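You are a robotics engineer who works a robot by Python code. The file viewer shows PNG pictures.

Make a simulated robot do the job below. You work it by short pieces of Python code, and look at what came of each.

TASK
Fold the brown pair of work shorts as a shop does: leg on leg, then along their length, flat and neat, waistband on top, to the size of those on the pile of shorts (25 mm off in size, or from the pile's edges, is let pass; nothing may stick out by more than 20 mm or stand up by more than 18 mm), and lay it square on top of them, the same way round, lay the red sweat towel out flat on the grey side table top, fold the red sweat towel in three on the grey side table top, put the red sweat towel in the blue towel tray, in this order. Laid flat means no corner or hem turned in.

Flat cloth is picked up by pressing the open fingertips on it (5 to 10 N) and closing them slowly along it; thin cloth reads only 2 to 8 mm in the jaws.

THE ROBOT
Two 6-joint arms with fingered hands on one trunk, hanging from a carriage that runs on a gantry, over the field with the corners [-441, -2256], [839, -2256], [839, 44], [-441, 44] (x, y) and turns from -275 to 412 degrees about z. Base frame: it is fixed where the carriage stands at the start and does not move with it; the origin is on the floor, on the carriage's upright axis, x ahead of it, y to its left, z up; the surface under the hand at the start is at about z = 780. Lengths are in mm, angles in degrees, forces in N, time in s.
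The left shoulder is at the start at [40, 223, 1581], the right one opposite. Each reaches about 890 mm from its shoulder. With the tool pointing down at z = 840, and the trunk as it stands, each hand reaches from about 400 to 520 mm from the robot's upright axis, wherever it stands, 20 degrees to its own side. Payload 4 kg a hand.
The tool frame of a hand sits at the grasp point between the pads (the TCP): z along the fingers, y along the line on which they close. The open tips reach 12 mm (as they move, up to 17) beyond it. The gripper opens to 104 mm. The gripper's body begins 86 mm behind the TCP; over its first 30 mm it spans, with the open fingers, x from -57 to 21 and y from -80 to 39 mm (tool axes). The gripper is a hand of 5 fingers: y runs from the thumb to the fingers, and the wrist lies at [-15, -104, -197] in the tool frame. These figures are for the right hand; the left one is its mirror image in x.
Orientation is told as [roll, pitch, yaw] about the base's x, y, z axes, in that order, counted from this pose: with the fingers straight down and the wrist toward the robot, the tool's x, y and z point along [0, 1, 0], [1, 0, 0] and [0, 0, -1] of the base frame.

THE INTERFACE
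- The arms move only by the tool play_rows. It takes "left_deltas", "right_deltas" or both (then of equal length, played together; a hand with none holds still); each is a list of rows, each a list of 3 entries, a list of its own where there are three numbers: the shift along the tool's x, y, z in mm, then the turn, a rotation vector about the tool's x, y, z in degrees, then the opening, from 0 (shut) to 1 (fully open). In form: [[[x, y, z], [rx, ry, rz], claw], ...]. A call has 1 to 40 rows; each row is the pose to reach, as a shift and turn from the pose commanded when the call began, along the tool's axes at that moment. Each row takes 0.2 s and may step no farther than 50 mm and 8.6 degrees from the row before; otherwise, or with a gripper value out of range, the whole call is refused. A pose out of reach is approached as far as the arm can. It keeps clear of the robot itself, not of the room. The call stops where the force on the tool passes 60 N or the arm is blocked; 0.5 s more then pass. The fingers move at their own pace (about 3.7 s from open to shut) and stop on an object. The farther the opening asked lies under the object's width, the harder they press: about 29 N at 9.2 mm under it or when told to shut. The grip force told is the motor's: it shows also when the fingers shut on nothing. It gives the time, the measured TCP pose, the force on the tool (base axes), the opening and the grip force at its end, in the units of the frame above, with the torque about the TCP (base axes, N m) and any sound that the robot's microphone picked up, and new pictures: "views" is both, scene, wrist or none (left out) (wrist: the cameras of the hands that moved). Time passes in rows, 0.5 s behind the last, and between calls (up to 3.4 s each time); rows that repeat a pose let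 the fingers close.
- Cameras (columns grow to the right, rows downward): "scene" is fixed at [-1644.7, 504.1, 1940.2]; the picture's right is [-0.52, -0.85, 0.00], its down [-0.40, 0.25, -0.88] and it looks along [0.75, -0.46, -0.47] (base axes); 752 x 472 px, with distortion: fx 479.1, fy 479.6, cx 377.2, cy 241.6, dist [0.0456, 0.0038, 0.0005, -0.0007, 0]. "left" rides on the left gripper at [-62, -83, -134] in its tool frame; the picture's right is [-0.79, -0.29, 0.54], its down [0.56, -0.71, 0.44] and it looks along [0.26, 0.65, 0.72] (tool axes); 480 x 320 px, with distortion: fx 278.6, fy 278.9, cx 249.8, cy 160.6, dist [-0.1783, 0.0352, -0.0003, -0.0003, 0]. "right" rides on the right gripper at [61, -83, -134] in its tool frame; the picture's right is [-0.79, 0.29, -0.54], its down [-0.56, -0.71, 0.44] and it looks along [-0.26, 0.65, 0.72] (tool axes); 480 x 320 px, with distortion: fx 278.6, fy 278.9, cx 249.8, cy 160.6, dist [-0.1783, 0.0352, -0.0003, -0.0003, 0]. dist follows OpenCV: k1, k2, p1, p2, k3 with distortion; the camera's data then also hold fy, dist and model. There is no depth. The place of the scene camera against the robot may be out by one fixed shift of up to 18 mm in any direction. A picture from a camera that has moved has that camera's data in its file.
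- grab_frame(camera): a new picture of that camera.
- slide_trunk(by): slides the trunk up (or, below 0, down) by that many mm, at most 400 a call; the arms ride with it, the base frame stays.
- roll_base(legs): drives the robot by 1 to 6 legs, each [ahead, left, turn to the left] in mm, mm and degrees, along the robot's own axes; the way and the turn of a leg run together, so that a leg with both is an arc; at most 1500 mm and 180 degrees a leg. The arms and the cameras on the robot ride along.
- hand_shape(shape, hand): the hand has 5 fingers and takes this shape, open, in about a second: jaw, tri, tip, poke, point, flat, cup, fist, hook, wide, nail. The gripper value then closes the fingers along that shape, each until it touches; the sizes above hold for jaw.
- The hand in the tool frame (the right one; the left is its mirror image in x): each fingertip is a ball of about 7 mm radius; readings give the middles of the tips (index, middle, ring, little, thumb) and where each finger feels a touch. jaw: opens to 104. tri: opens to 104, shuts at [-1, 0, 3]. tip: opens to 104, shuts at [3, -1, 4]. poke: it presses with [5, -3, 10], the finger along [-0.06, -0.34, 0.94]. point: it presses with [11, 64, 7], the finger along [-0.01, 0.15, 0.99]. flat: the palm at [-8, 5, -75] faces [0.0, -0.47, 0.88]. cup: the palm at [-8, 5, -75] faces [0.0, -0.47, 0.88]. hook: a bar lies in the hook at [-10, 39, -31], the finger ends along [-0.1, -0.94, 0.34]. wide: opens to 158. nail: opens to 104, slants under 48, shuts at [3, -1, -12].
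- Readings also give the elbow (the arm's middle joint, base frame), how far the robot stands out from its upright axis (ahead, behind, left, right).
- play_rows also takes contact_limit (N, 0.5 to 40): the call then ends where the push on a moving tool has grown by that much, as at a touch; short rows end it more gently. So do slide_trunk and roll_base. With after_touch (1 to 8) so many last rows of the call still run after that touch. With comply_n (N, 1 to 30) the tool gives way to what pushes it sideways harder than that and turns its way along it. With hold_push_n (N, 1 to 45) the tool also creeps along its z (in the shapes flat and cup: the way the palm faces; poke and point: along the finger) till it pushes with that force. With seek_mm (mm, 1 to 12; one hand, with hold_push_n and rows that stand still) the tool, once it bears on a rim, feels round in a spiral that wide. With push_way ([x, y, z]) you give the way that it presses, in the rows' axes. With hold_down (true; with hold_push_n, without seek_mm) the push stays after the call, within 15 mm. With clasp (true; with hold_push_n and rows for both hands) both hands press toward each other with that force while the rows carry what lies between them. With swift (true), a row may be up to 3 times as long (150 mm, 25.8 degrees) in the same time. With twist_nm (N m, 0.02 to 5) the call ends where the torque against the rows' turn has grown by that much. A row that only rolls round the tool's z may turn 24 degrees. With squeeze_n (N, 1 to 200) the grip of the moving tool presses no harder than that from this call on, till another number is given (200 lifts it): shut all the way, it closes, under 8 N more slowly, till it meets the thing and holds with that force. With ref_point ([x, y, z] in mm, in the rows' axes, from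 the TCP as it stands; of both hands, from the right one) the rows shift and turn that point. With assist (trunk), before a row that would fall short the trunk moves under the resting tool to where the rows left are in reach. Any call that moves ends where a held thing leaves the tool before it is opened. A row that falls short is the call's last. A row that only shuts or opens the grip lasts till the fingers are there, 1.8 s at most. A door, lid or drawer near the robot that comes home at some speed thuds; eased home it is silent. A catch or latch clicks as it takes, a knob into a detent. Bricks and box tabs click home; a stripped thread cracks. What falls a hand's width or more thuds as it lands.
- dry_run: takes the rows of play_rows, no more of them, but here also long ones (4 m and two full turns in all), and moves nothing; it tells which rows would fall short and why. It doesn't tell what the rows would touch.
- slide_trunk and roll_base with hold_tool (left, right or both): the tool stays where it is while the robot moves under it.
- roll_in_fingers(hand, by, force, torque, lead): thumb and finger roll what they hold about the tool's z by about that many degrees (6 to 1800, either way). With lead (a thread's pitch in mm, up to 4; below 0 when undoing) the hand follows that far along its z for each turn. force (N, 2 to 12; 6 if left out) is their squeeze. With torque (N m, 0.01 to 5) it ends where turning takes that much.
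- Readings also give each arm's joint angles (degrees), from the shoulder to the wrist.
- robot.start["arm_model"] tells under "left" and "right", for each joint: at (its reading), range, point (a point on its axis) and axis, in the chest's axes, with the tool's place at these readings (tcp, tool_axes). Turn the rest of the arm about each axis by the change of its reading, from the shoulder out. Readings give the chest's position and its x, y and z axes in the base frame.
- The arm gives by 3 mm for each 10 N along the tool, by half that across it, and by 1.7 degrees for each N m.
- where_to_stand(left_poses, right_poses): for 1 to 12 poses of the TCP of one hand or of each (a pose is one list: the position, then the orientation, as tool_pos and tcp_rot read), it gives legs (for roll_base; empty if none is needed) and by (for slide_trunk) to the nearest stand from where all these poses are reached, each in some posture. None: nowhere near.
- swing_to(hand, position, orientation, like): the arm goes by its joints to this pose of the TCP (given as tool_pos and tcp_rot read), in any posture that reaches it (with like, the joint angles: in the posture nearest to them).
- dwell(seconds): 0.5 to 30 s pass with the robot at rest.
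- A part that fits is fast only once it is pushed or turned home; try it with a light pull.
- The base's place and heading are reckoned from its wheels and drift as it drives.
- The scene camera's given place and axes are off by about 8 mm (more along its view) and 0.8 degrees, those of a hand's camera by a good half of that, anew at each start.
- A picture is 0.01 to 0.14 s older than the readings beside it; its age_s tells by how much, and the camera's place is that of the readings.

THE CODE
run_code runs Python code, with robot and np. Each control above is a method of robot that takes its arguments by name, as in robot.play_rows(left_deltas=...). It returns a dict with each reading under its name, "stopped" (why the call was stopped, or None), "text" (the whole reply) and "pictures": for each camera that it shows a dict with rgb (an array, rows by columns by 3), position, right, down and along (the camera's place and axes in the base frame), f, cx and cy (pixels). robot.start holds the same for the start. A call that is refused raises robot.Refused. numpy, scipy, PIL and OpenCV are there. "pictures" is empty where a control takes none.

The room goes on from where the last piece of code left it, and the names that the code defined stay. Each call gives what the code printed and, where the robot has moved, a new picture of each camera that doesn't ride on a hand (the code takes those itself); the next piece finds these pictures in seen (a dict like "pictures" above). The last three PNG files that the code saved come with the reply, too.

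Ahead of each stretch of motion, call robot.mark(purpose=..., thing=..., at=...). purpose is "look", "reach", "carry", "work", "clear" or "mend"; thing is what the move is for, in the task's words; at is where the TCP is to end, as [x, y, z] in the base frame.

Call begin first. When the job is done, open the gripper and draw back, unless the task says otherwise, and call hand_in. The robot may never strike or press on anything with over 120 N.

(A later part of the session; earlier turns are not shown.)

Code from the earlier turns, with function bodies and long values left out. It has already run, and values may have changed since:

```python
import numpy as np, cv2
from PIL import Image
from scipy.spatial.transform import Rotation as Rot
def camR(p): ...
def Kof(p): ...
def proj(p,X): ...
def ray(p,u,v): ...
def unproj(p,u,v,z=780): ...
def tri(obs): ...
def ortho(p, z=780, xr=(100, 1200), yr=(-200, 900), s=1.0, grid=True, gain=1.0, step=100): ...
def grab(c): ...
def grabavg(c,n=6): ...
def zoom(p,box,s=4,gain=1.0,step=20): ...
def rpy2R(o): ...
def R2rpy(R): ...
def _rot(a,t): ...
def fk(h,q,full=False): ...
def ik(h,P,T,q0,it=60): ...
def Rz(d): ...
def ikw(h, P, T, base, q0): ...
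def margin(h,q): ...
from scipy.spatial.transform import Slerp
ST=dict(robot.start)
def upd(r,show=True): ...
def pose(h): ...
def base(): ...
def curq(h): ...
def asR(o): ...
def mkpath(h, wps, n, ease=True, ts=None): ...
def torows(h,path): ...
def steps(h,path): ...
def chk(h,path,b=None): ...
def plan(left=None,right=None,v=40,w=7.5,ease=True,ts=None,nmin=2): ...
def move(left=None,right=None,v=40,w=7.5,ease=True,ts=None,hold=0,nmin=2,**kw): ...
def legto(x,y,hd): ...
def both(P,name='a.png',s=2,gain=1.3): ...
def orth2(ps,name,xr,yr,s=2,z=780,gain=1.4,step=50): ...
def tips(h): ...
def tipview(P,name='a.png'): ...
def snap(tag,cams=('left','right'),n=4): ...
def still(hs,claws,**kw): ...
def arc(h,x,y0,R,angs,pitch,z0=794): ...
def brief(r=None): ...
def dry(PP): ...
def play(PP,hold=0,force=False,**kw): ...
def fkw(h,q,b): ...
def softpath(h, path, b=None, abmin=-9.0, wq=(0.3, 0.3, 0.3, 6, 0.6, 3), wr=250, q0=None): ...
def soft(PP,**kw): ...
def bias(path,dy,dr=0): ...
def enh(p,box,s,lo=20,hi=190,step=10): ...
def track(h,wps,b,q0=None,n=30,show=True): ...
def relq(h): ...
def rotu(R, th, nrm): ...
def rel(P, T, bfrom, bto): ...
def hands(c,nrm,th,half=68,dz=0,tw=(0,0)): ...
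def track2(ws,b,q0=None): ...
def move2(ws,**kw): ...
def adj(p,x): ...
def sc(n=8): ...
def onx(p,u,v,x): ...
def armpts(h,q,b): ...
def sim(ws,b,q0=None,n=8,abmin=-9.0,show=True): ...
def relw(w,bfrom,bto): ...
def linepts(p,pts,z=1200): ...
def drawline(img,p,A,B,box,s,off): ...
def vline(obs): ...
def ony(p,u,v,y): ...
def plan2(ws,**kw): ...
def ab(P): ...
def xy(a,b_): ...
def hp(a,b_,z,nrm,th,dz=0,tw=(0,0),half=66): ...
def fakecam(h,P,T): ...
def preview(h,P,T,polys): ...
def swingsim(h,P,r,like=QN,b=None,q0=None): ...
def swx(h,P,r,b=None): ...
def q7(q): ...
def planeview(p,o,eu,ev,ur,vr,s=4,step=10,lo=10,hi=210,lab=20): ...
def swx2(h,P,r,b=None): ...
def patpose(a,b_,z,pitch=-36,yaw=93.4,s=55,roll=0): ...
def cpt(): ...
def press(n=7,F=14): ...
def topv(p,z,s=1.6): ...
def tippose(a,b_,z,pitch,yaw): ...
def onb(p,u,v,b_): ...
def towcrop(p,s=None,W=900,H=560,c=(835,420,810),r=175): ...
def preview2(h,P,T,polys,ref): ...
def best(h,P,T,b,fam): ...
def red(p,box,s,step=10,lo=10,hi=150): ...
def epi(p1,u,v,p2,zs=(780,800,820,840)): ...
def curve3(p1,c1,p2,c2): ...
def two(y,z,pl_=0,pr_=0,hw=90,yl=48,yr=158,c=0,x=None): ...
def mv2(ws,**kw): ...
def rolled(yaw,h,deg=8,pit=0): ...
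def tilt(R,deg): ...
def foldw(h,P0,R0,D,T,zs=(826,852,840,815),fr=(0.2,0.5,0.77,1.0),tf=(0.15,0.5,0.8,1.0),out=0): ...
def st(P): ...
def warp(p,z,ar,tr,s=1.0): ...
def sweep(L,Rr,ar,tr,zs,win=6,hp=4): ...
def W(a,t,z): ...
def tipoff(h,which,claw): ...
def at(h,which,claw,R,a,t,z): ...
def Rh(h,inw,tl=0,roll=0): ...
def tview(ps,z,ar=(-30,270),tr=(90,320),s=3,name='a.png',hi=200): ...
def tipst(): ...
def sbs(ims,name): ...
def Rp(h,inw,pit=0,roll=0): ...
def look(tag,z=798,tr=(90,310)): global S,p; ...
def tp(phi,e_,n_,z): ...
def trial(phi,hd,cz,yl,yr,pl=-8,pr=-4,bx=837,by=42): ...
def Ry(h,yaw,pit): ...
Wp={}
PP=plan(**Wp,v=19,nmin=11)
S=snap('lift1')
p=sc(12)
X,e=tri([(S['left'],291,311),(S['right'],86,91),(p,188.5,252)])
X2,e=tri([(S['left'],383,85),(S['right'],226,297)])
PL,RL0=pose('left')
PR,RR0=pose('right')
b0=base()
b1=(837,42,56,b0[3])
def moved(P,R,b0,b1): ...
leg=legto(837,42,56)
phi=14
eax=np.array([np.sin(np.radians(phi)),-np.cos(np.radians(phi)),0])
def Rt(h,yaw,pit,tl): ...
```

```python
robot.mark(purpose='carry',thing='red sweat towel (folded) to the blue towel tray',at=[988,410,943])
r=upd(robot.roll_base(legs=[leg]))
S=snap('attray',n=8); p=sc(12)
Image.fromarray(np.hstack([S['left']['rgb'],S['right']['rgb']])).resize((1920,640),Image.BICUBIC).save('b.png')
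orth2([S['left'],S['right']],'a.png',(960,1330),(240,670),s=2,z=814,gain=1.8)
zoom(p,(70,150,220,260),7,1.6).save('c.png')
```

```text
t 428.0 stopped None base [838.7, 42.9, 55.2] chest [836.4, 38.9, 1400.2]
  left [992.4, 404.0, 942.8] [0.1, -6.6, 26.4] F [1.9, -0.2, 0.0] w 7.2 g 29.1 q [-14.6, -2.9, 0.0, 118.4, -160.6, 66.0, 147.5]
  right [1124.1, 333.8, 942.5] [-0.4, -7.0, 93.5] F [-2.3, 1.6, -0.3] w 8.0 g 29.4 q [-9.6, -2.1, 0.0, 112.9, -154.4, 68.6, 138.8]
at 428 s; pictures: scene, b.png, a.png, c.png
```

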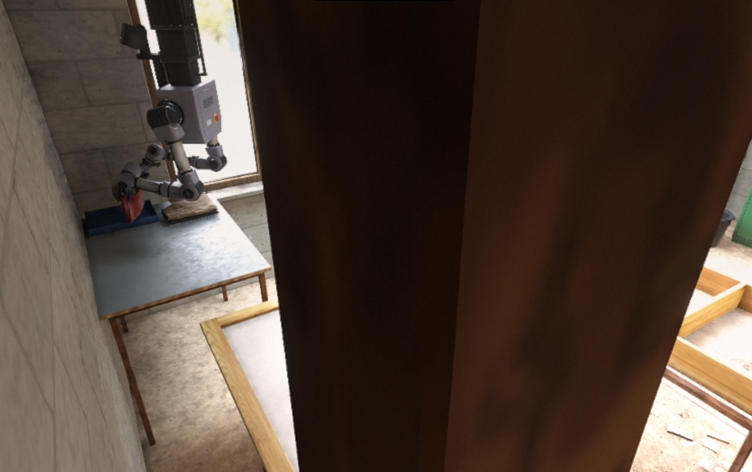

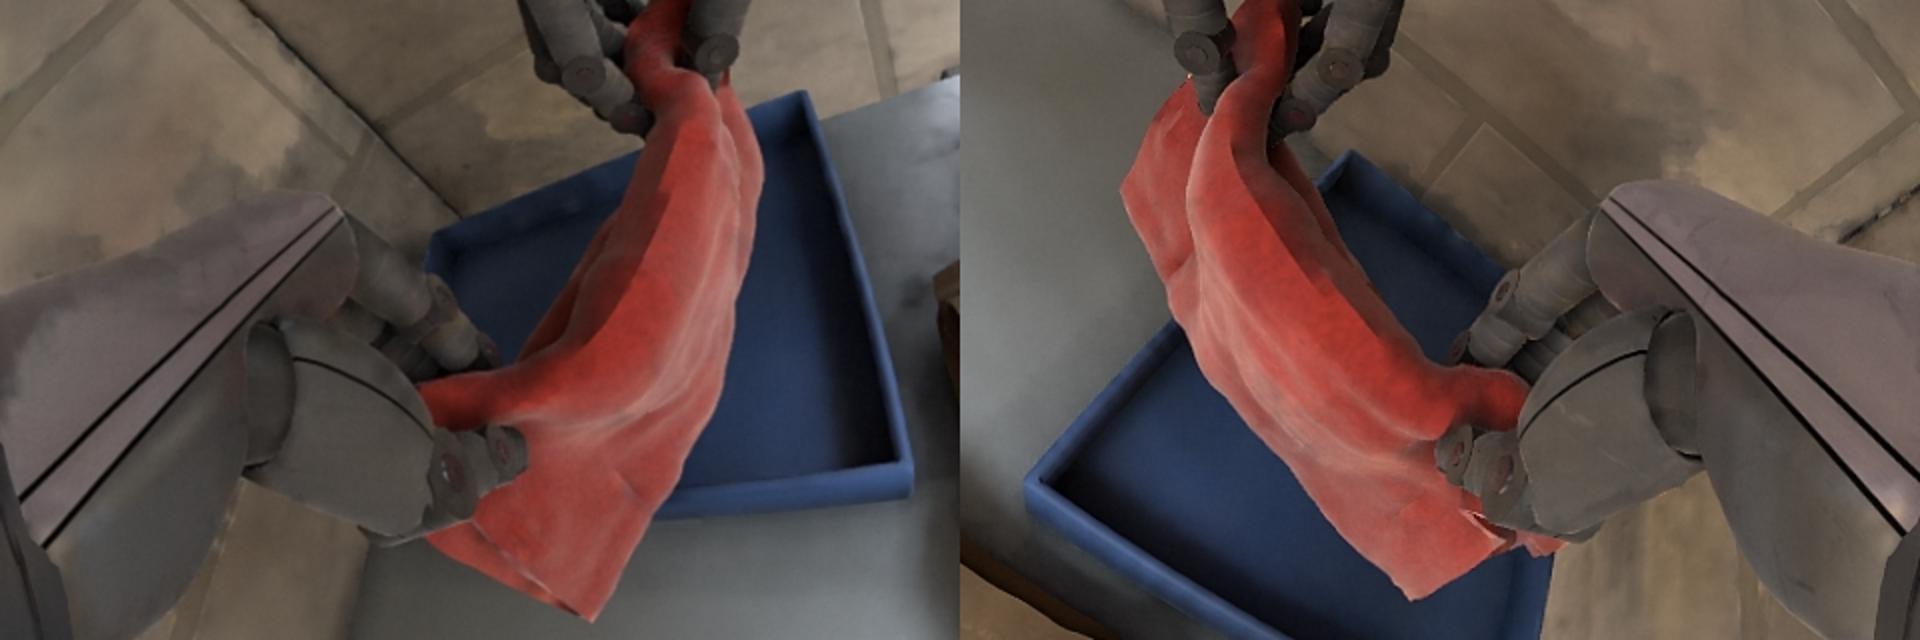

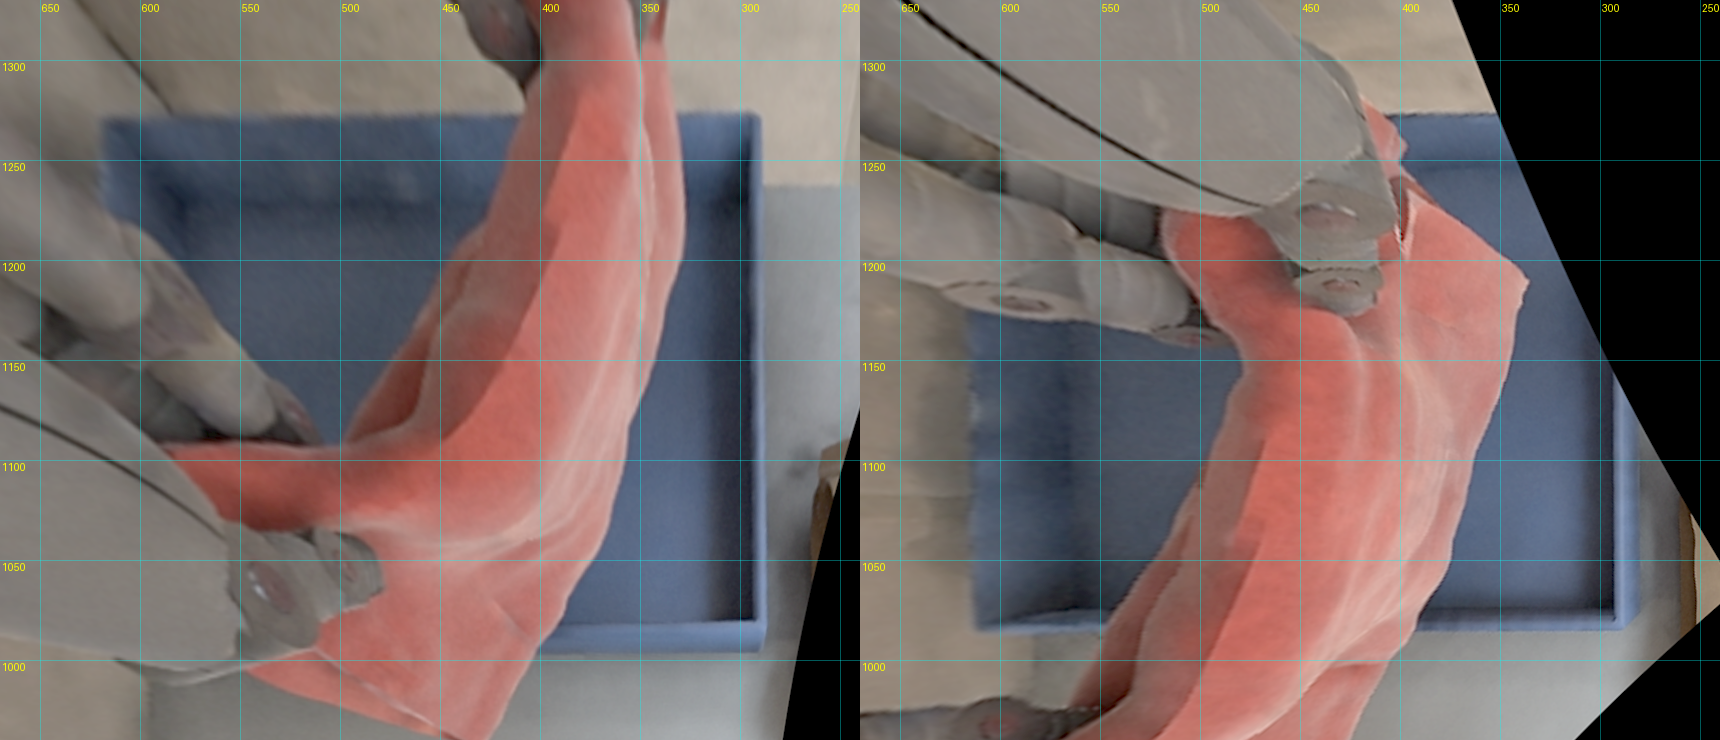

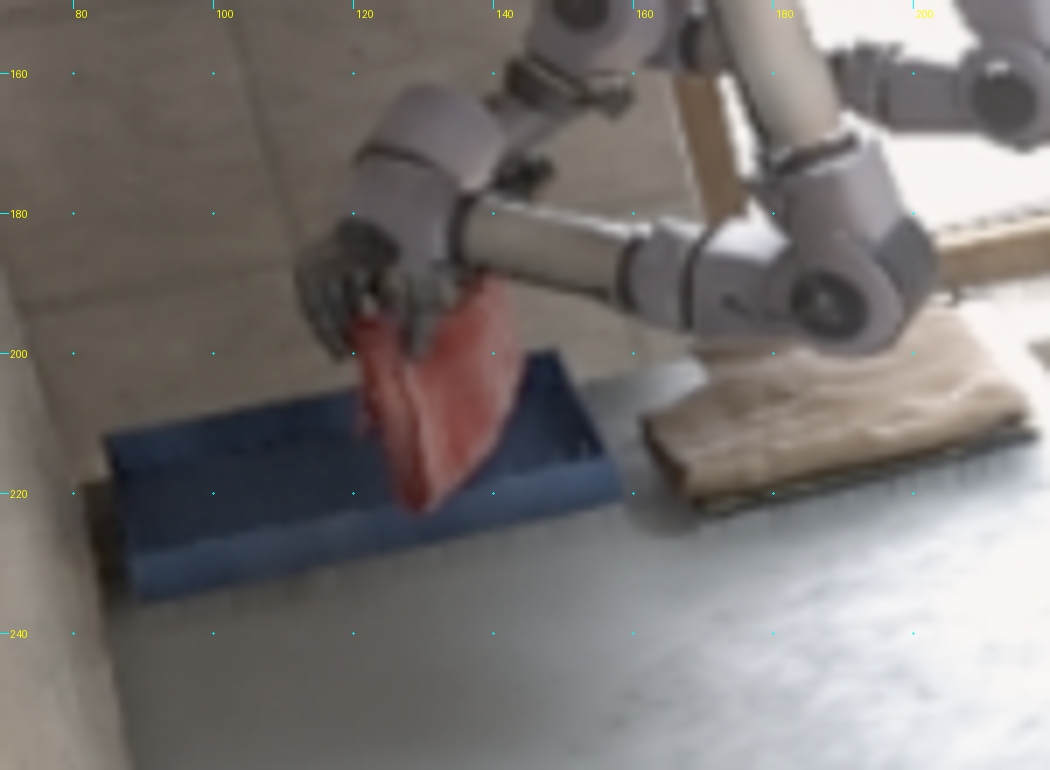

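```python
TC=np.array([1142,453.]); phi=13; eax=np.array([np.sin(np.radians(phi)),-np.cos(np.radians(phi)),0])
PL,RL0=pose('left'); PR,RR0=pose('right')
EL,ER=-74,68
HL=tp(phi,EL,55,950); HR=tp(phi,ER,61,950); RHL=Rt('left',-19,-6,8); RHR=Rt('right',87,-6,8)
c0=(PL+PR)/2; c1=(HL+HR)/2; d0=PR-PL; d1=HR-HL; a0=np.arctan2(d0[1],d0[0]); a1=np.arctan2(d1[1],d1[0]); s0=np.linalg.norm(d0); s1=np.linalg.norm(d1)
Wp={'left':[],'right':[]}; fs=(0.25,0.5,0.75,1.0)
for f in fs:
    c=c0+(c1-c0)*f+np.array([0,0,12*np.sin(np.pi*f)]); a=a0+(a1-a0)*f; s=s0+(s1-s0)*f; d=np.array([np.cos(a),np.sin(a),0])*s/2
    for h,sg,R0_,R1_ in(('left',-1,RL0,RHL),('right',1,RR0,RHR)):
        Wp[h].append((c+sg*d,Slerp([0,1],Rot.from_matrix([R0_,R1_]))(f).as_matrix(),0))
for h in Wp: track(h,Wp[h],base())
print(s0,s1)
robot.mark(purpose='carry',thing='red sweat towel (folded) over the blue towel tray',at=HL.round().tolist())
PP=plan(**Wp,v=22,w=5,nmin=12,ts=list(fs)); print(len(PP['left']),dry(PP))
r=play(PP)
def lookT(tag,z=814):
    global S,p
    S=snap(tag,n=6); p=sc(12)
    Image.fromarray(np.hstack([S['left']['rgb'],S['right']['rgb']])).resize((1920,640),Image.BICUBIC).save('b.png')
    orth2([S['left'],S['right']],'a.png',(960,1330),(240,670),s=2,z=z,gain=1.8)
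    zoom(p,(70,160,190,250),8,1.8).save('c.png')
lookT('hover')
```

```text
left [1036.4  441.   953. ] [ 0.7 -8.4 15. ] q [  -3.    -1.6  107.5 -152.4   69.4  137.4] err 0.0 min|q5| 66 minab -3 dq 0
left [1082.5  475.8  958.3] [  1.6 -10.1   3.5] q [   8.4   -1.8   93.4 -145.5   71.3  125.4] err 0.0 min|q5| 69 minab -2 dq 1
left [1130.2  508.   956.6] [  2.8 -11.6  -8.1] q [  20.3   -2.7   74.9 -139.5   71.5  111.4] err 0.0 min|q5| 71 minab -3 dq 1
left [1178.9  537.5  950. ] [  4.3 -12.8 -19.7] q [  34.7   -3.8   49.3 -133.9   69.3   94.4] err 0.0 min|q5| 69 minab -4 dq 1
right [1149.9  346.8  953. ] [-2.2 -7.2 92.1] q [  -5.8   -0.4  111.7 -155.4   69.1  141.2] err 0.0 min|q5| 69 minab -2 dq 0
right [1173.6  362.1  958.3] [-4.1 -7.5 90.7] q [  -2.3    0.6  109.5 -156.7   68.5  142.7] err 0.0 min|q5| 68 minab -0 dq 0
right [1195.7  379.9  956.6] [-5.9 -7.8 89.3] q [   1.     0.9  105.8 -158.4   66.5  143.2] err 0.0 min|q5| 66 minab 1 dq 0
right [1216.7  400.5  950. ] [-7.8 -8.1 88. ] q [   4.4    0.6  100.8 -160.4   63.3  143.2] err 0.0 min|q5| 63 minab 1 dq 0
149.2414821690001 142.126704035519
15 []
t 431.8 stopped None base [838.7, 42.9, 55.2] chest [836.5, 38.9, 1400.2]
  left [1179.2, 537.2, 950.0] [4.0, -12.8, -19.5] F [-0.1, -0.7, -0.1] w 5.6 g 28.6 q [34.9, -3.9, 0.0, 48.9, -133.9, 69.3, 94.6]
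  right [1216.8, 400.3, 949.5] [-7.6, -8.1, 88.1] F [-0.9, 1.5, -0.8] w 8.0 g 28.6 q [4.4, 0.8, 0.0, 100.7, -160.1, 63.4, 143.3]
at 433 s; pictures: scene, b.png, a.png, c.png
```

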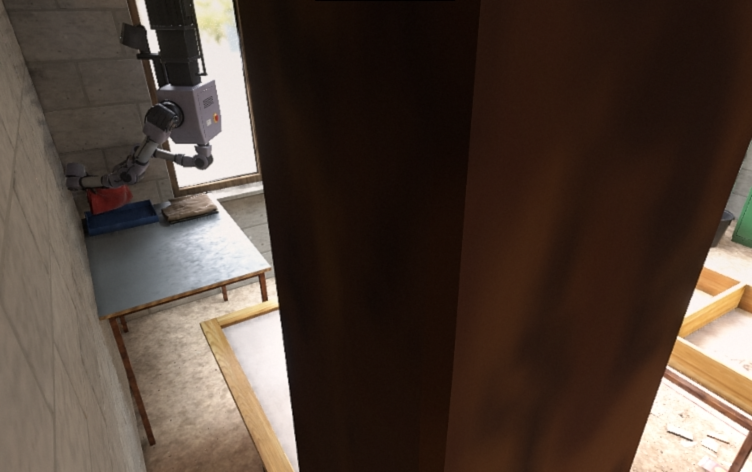

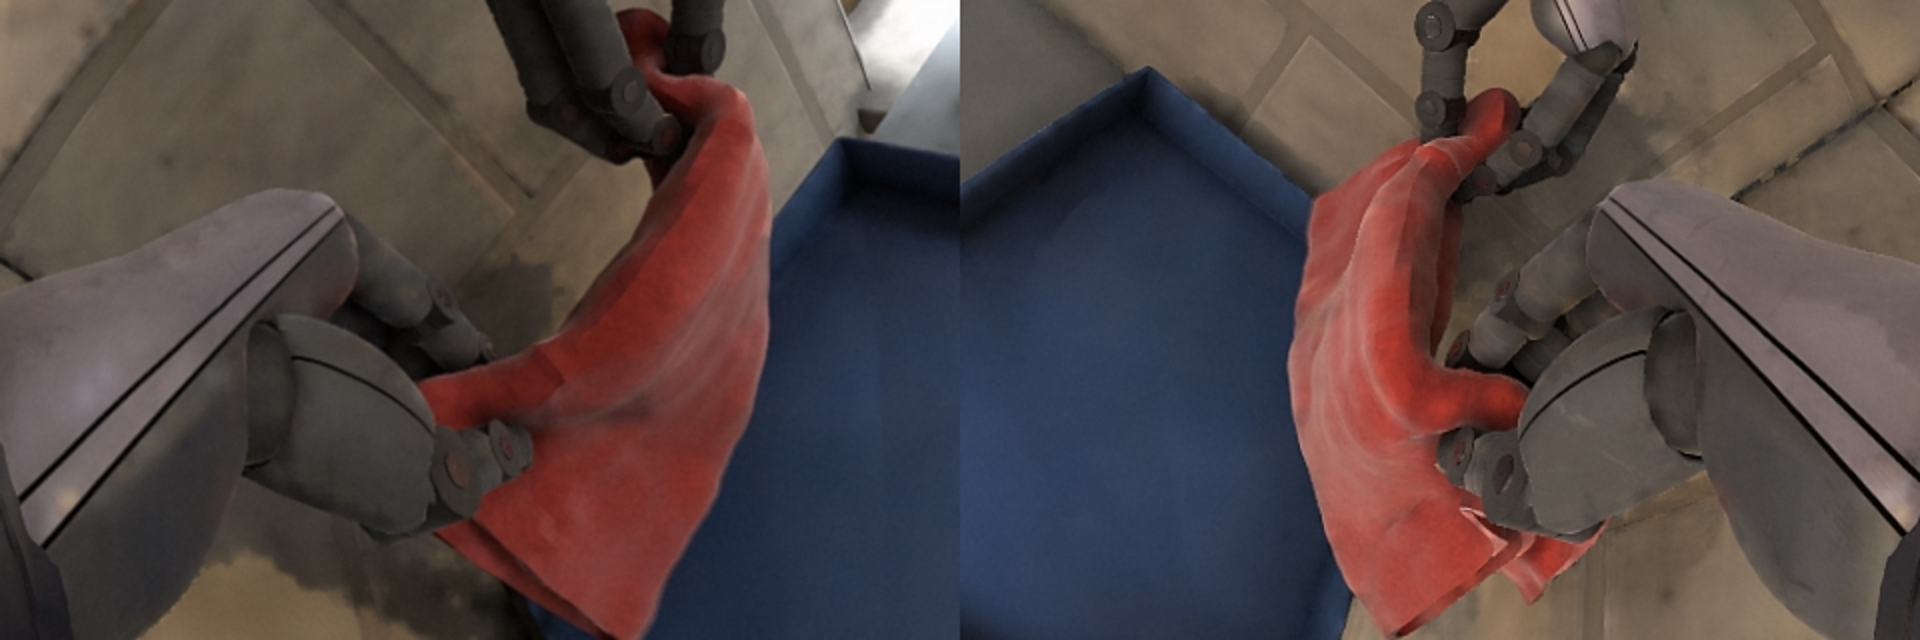

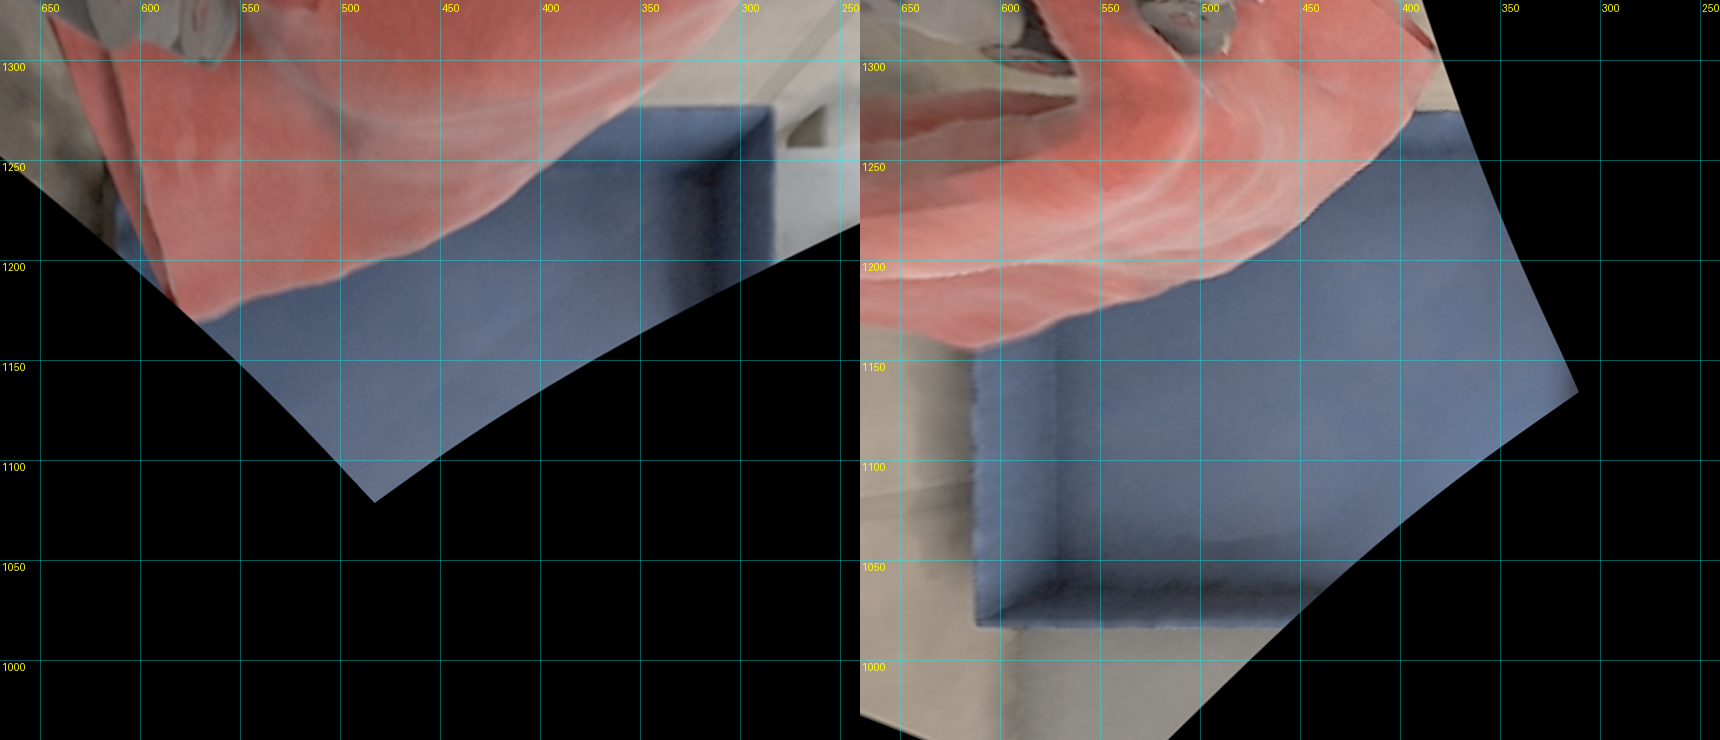

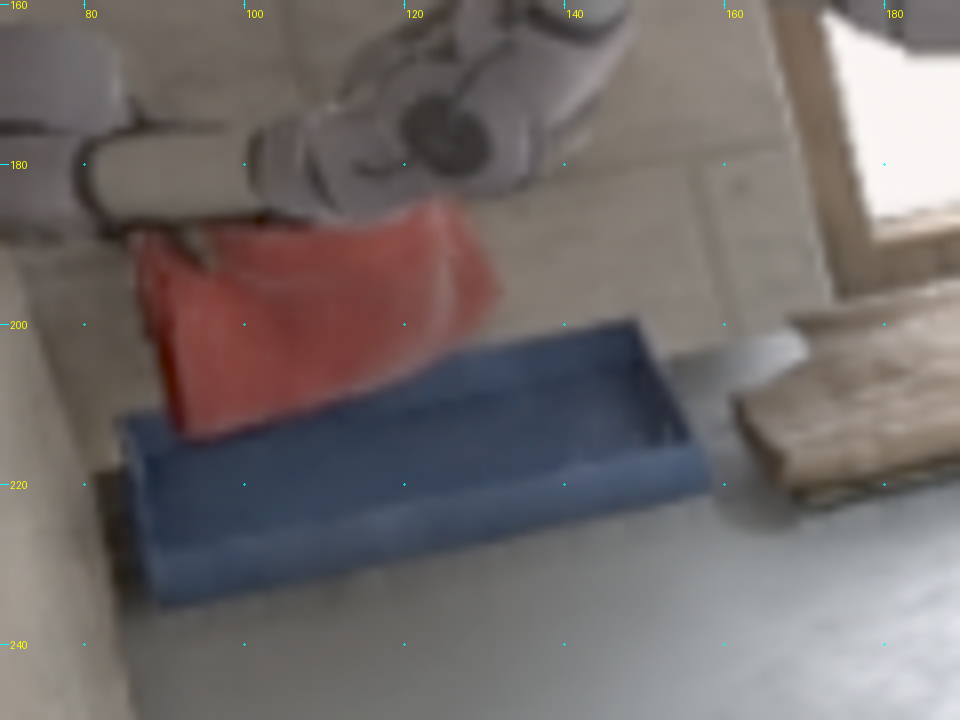

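```python
L,Rr=S['left'],S['right']
X,e=tri([(Rr,177,98),(p,92.5,214)]); print('BL',X.round(),e)
X,e=tri([(Rr,177,98),(L,316,321)]); print('BL',X.round(),e)
X,e=tri([(Rr,217,318),(p,131.5,196)]); print('BR?',X.round(),e)
for z in (840,850,860,870): print(z,unproj(Rr,217,318,z).round(),unproj(Rr,287,301,z).round(),proj(p,unproj(Rr,217,318,z)).round(1))
PL,RL0=pose('left'); print('left wrist',(PL+RL0@np.array([15,-104,-197])).round(),ST['left_elbow'])
```

```text
BL [1152.  580.  839.] [array([-2.3,  1.6]), array([-0.6, -0.4])]
BL [1151.  564.  855.] [array([-0.6, -0. ]), array([-0.9, -0.4])]
BR? [1282.  371.  846.] [array([-0.5,  0.7]), array([-0.1, -0.1])]
840 [1287.  374.  840.] [1376.  423.  840.] [[131.  196.8]]
850 [1280.  371.  850.] [1365.  418.  850.] [[131.4 195.5]]
860 [1273.  368.  860.] [1355.  412.  860.] [[131.7 194.1]]
870 [1266.  364.  870.] [1344.  407.  870.] [[132.  192.8]]
left wrist [1043.  587. 1120.] [821.0, 367.0, 1136.0]
at 433 s; pictures: none, as the robot has not moved
```

```python
phi=16; eax=np.array([np.sin(np.radians(phi)),-np.cos(np.radians(phi)),0])
for yw,pit,roll in [(75,-12,0),(70,-16,0),(70,-16,-6),(65,-18,-6),(60,-20,-8)]:
    print('--',yw,pit,roll)
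    R=rolled(yw,'right',roll,pit)
    track('right',[(tp(phi,69,45,900),R),(tp(phi,69,10,855),R),(tp(phi,69,-30,808),R)],base())
    P=tp(phi,69,-30,808); print('   tips z',(np.array(ST['right_fingertips'])@R.T+P)[:,2].round(), 'wrist',(P+R@np.array([-15,-104,-197])).round(),'cam',(P+R@np.array([61,-83,-134])).round())
```

```text
-- 75 -12 0
right [1204.3  399.1  900. ] [  0. -12.  75.] q [  -0.5   -0.8   95.  -161.    49.   153.3] err 0.0 min|q5| 49 minab -1 dq 0
right [1170.6  389.4  855. ] [  0. -12.  75.] q [  -4.8   -4.4   90.3 -161.2   40.6  148.7] err 0.0 min|q5| 41 minab -4 dq 0
right [1132.2  378.4  808. ] [  0. -12.  75.] q [  -8.3   -7.9   83.4 -159.6   30.9  142.4] err 0.0 min|q5| 31 minab -8 dq 0
   tips z [807. 806. 809. 821. 807.] wrist [1110.  237.  979.] cam [1045.  289.  922.]
-- 70 -16 0
right [1204.3  399.1  900. ] [  0. -16.  70.] q [  -3.3   -2.2   96.4 -164.    42.5  157.4] err 1.4 min|q5| 42 minab -2 dq 1
right [1170.6  389.4  855. ] [  0. -16.  70.] q [  -7.3   -5.7   91.  -163.8   33.5  152.5] err 1.7 min|q5| 34 minab -6 dq 0
right [1132.2  378.4  808. ] [  0. -16.  70.] q [ -10.5   -9.1   83.  -160.6   23.1  144.9] err 0.0 min|q5| 23 minab -9 dq 0
   tips z [808. 807. 809. 821. 807.] wrist [1094.  228.  969.] cam [1035.  290.  914.]
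-- 70 -16 -6
right [1204.3  399.1  900. ] [  6. -16.  70.] q [  -2.2    0.6   93.5 -154.6   42.6  155.7] err 0.0 min|q5| 43 minab 1 dq 1
right [1170.6  389.4  855. ] [  6. -16.  70.] q [  -6.2   -3.1   88.2 -152.9   34.3  148.8] err 0.0 min|q5| 34 minab -3 dq 0
right [1132.2  378.4  808. ] [  6. -16.  70.] q [  -9.4   -7.    80.1 -147.    24.4  137.5] err 0.0 min|q5| 24 minab -7 dq 1
   tips z [808. 806. 806. 817. 807.] wrist [1113.  222.  966.] cam [1048.  283.  919.]
-- 65 -18 -6
right [1204.3  399.1  900. ] [  6. -18.  65.] q [  -4.1   -1.    95.2 -160.1   38.7  161.3] err 0.0 min|q5| 39 minab -1 dq 1
right [1170.6  389.4  855. ] [  6. -18.  65.] q [  -8.    -4.6   89.3 -158.2   29.8  154.6] err 0.0 min|q5| 30 minab -5 dq 0
right [1132.2  378.4  808. ] [  6. -18.  65.] q [ -10.9   -8.4   80.4 -150.7   19.   142.3] err 0.0 min|q5| 19 minab -8 dq 1
   tips z [809. 807. 807. 817. 807.] wrist [1097.  219.  961.] cam [1038.  287.  915.]
-- 60 -20 -8
right [1204.3  399.1  900. ] [  8. -20.  60.] q [  -5.6   -1.9   95.8 -163.1   34.8  166.5] err 0.0 min|q5| 35 minab -2 dq 1
right [1170.6  389.4  855. ] [  8. -20.  60.] q [  -9.2   -5.5   89.4 -160.7   25.4  159.6] err 0.0 min|q5| 25 minab -5 dq 0
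right [1132.2  378.4  808. ] [  8. -20.  60.] q [ -11.9   -9.3   79.3 -149.5   13.7  143.7] err 0.1 min|q5| 14 minab -9 dq 1
   tips z [810. 807. 806. 816. 806.] wrist [1087.  215.  954.] cam [1033.  290.  912.]
at 433 s; pictures: none, as the robot has not moved
```

```python
phi=13; eax=np.array([np.sin(np.radians(phi)),-np.cos(np.radians(phi)),0])
RLt=rolled(-11,'left',2,-19); RRt=rolled(67,'right',-6,-17)
Wp={'left':[(tp(phi,-74,61,930),RLt,0),(tp(phi,-74,65,894),RLt,0)],'right':[(tp(phi,71,53,932),RRt,0),(tp(phi,71,56,894),RRt,0)]}
for h in Wp: track(h,Wp[h],base())
print('left wrist',(Wp['left'][-1][0]+RLt@np.array([15,-104,-197])).round())
robot.mark(purpose='carry',thing='red sweat towel (folded) into the blue towel tray',at=Wp['left'][-1][0].round().tolist())
PP=plan(**Wp,v=12,w=5,nmin=8,ts=[1.3,2.2]); print(len(PP['left']),dry(PP))
r=play(PP); lookT('touch',786)
```

```text
left [1184.8  538.8  930. ] [  2. -19. -11.] q [  31.6   -3.7   46.6 -125.8   60.1   93.7] err 0.0 min|q5| 60 minab -4 dq 0
left [1188.7  539.7  894. ] [  2. -19. -11.] q [  34.4   -4.1   34.4 -121.1   54.6   84.7] err 0.0 min|q5| 55 minab -4 dq 0
right [1209.6  395.7  932. ] [  6. -17.  67.] q [  -2.9    1.   100.7 -159.3   46.5  162.8] err 0.0 min|q5| 46 minab 1 dq 1
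right [1212.5  396.4  894. ] [  6. -17.  67.] q [  -2.8    1.    92.9 -156.2   39.4  158.5] err 0.0 min|q5| 39 minab 1 dq 0
left wrist [1031.  579. 1047.]
12 []
t 435.5 stopped None base [838.7, 42.9, 55.2] chest [836.4, 38.9, 1400.2]
  left [1188.6, 539.8, 893.8] [2.3, -19.0, -11.2] F [0.3, -0.7, 0.5] w 5.6 g 28.7 q [34.4, -4.2, 0.0, 34.4, -121.0, 54.5, 84.3]
  right [1212.7, 396.7, 894.6] [5.7, -17.0, 66.9] F [-0.2, 1.7, -0.5] w 7.6 g 28.4 q [-2.9, 1.0, 0.0, 93.2, -156.8, 39.4, 159.0]
at 436 s; pictures: scene, b.png, a.png, c.png
```

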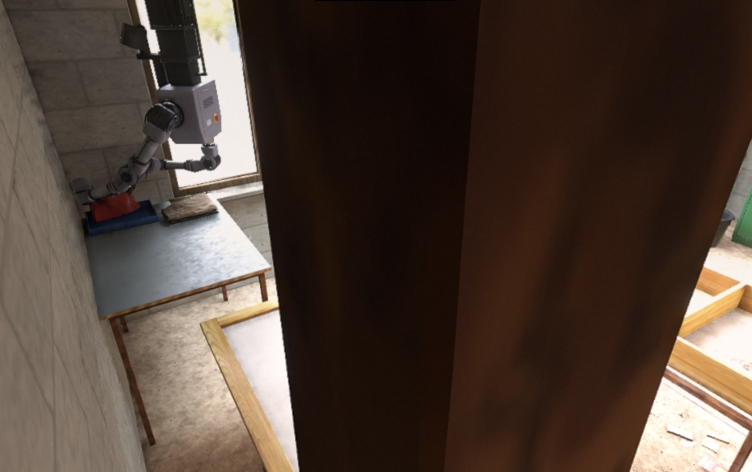

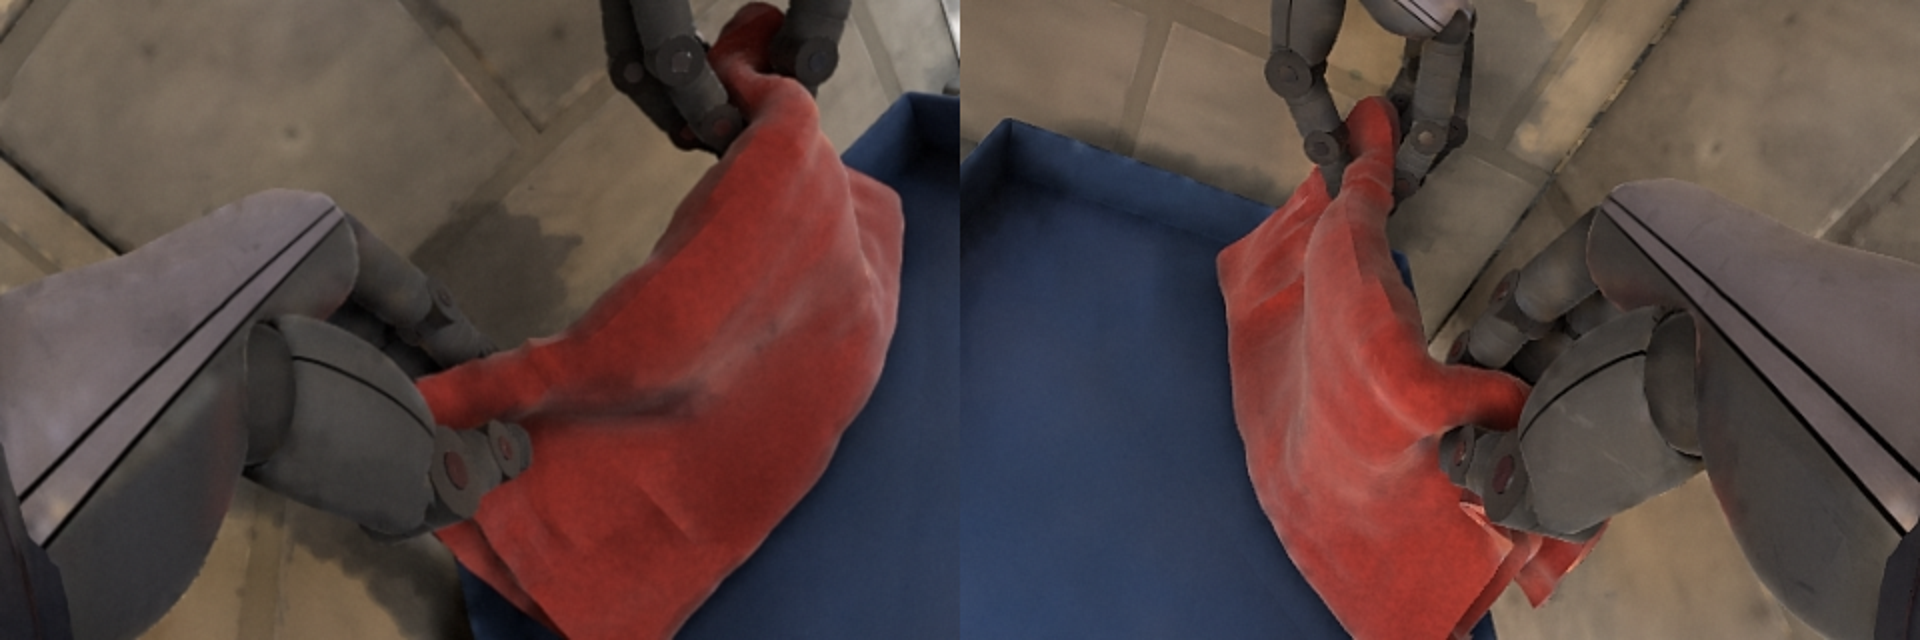

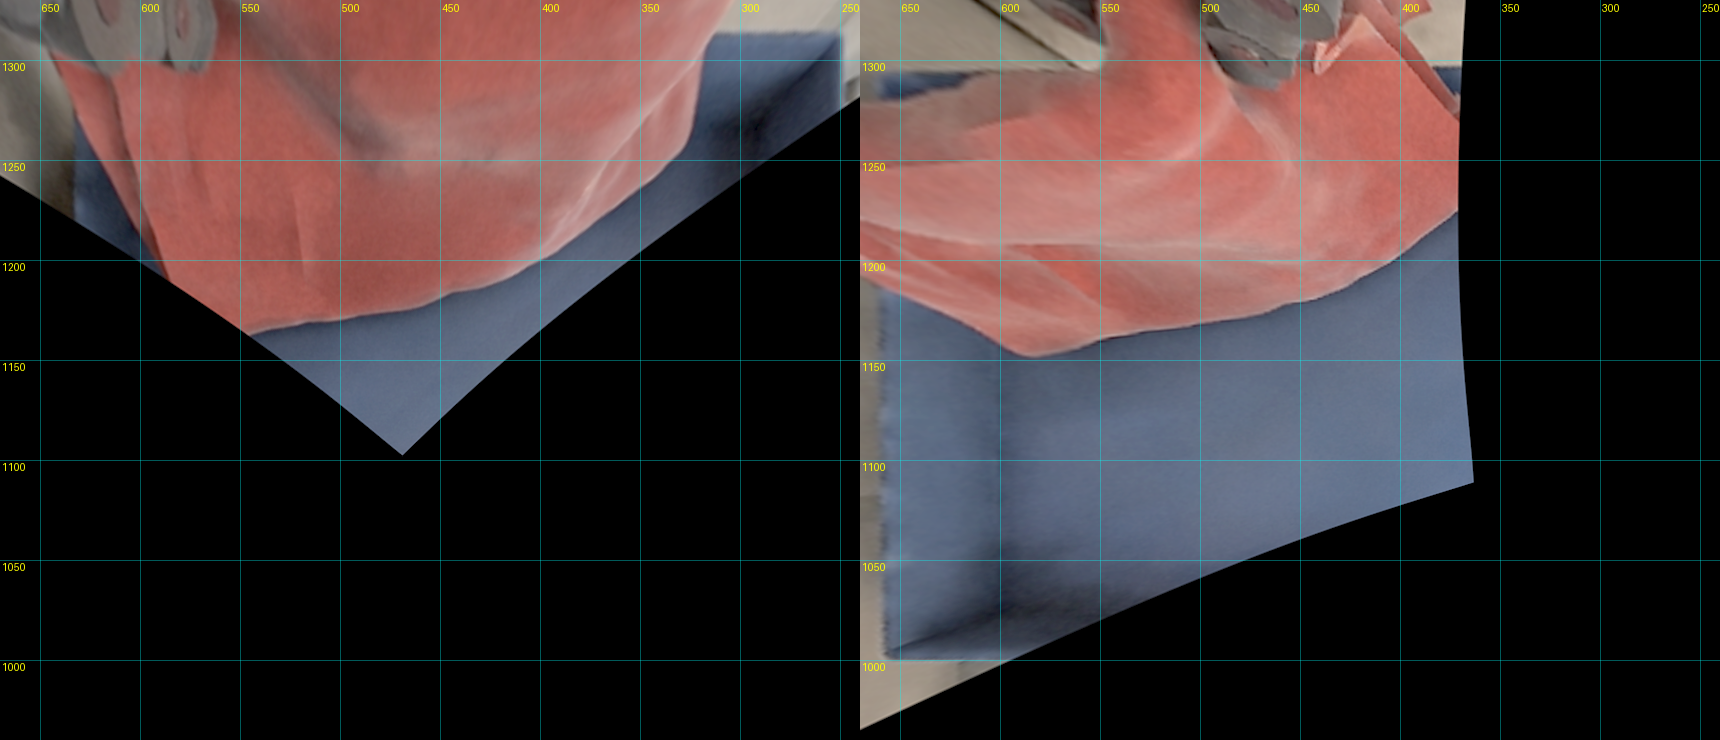

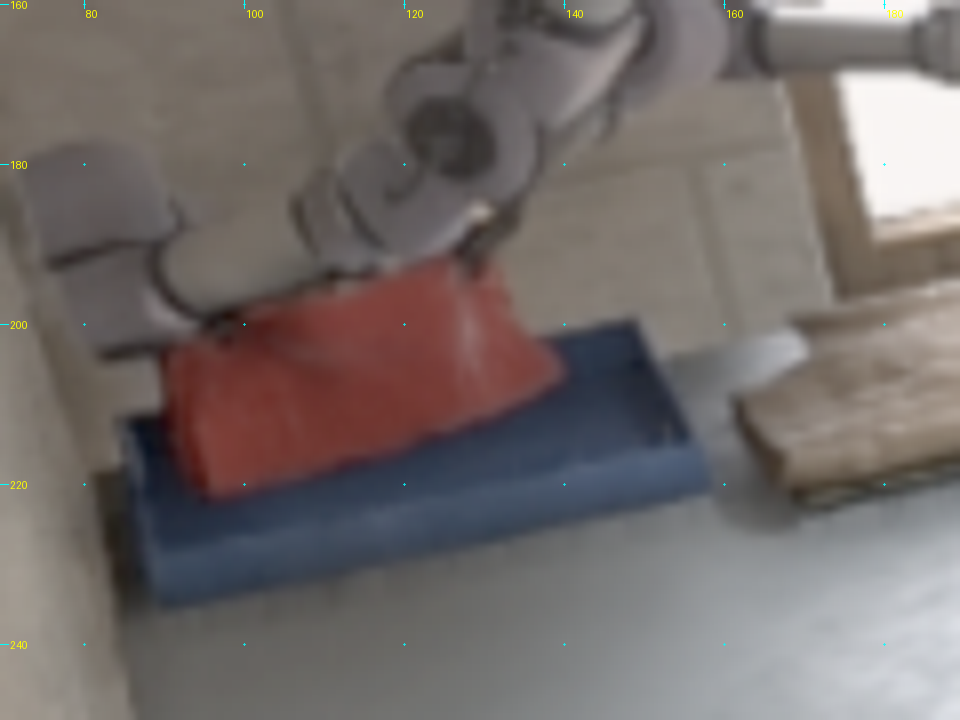

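```python
print(pose('left'),pose('right'),base())
lookT('t0',786)
```

```text
(array([1188.6,  539.8,  893.8]), array([[ 0.2,  0.9,  0.3],
       [ 1. , -0.2, -0. ],
       [ 0. ,  0.3, -0.9]])) (array([1212.7,  396.7,  894.6]), array([[-0.9,  0.4,  0. ],
       [ 0.4,  0.9,  0.3],
       [ 0.1,  0.3, -1. ]])) (836.4, 38.9, 55.2, 1400.2)
at 436 s; pictures: b.png, a.png, c.png
```

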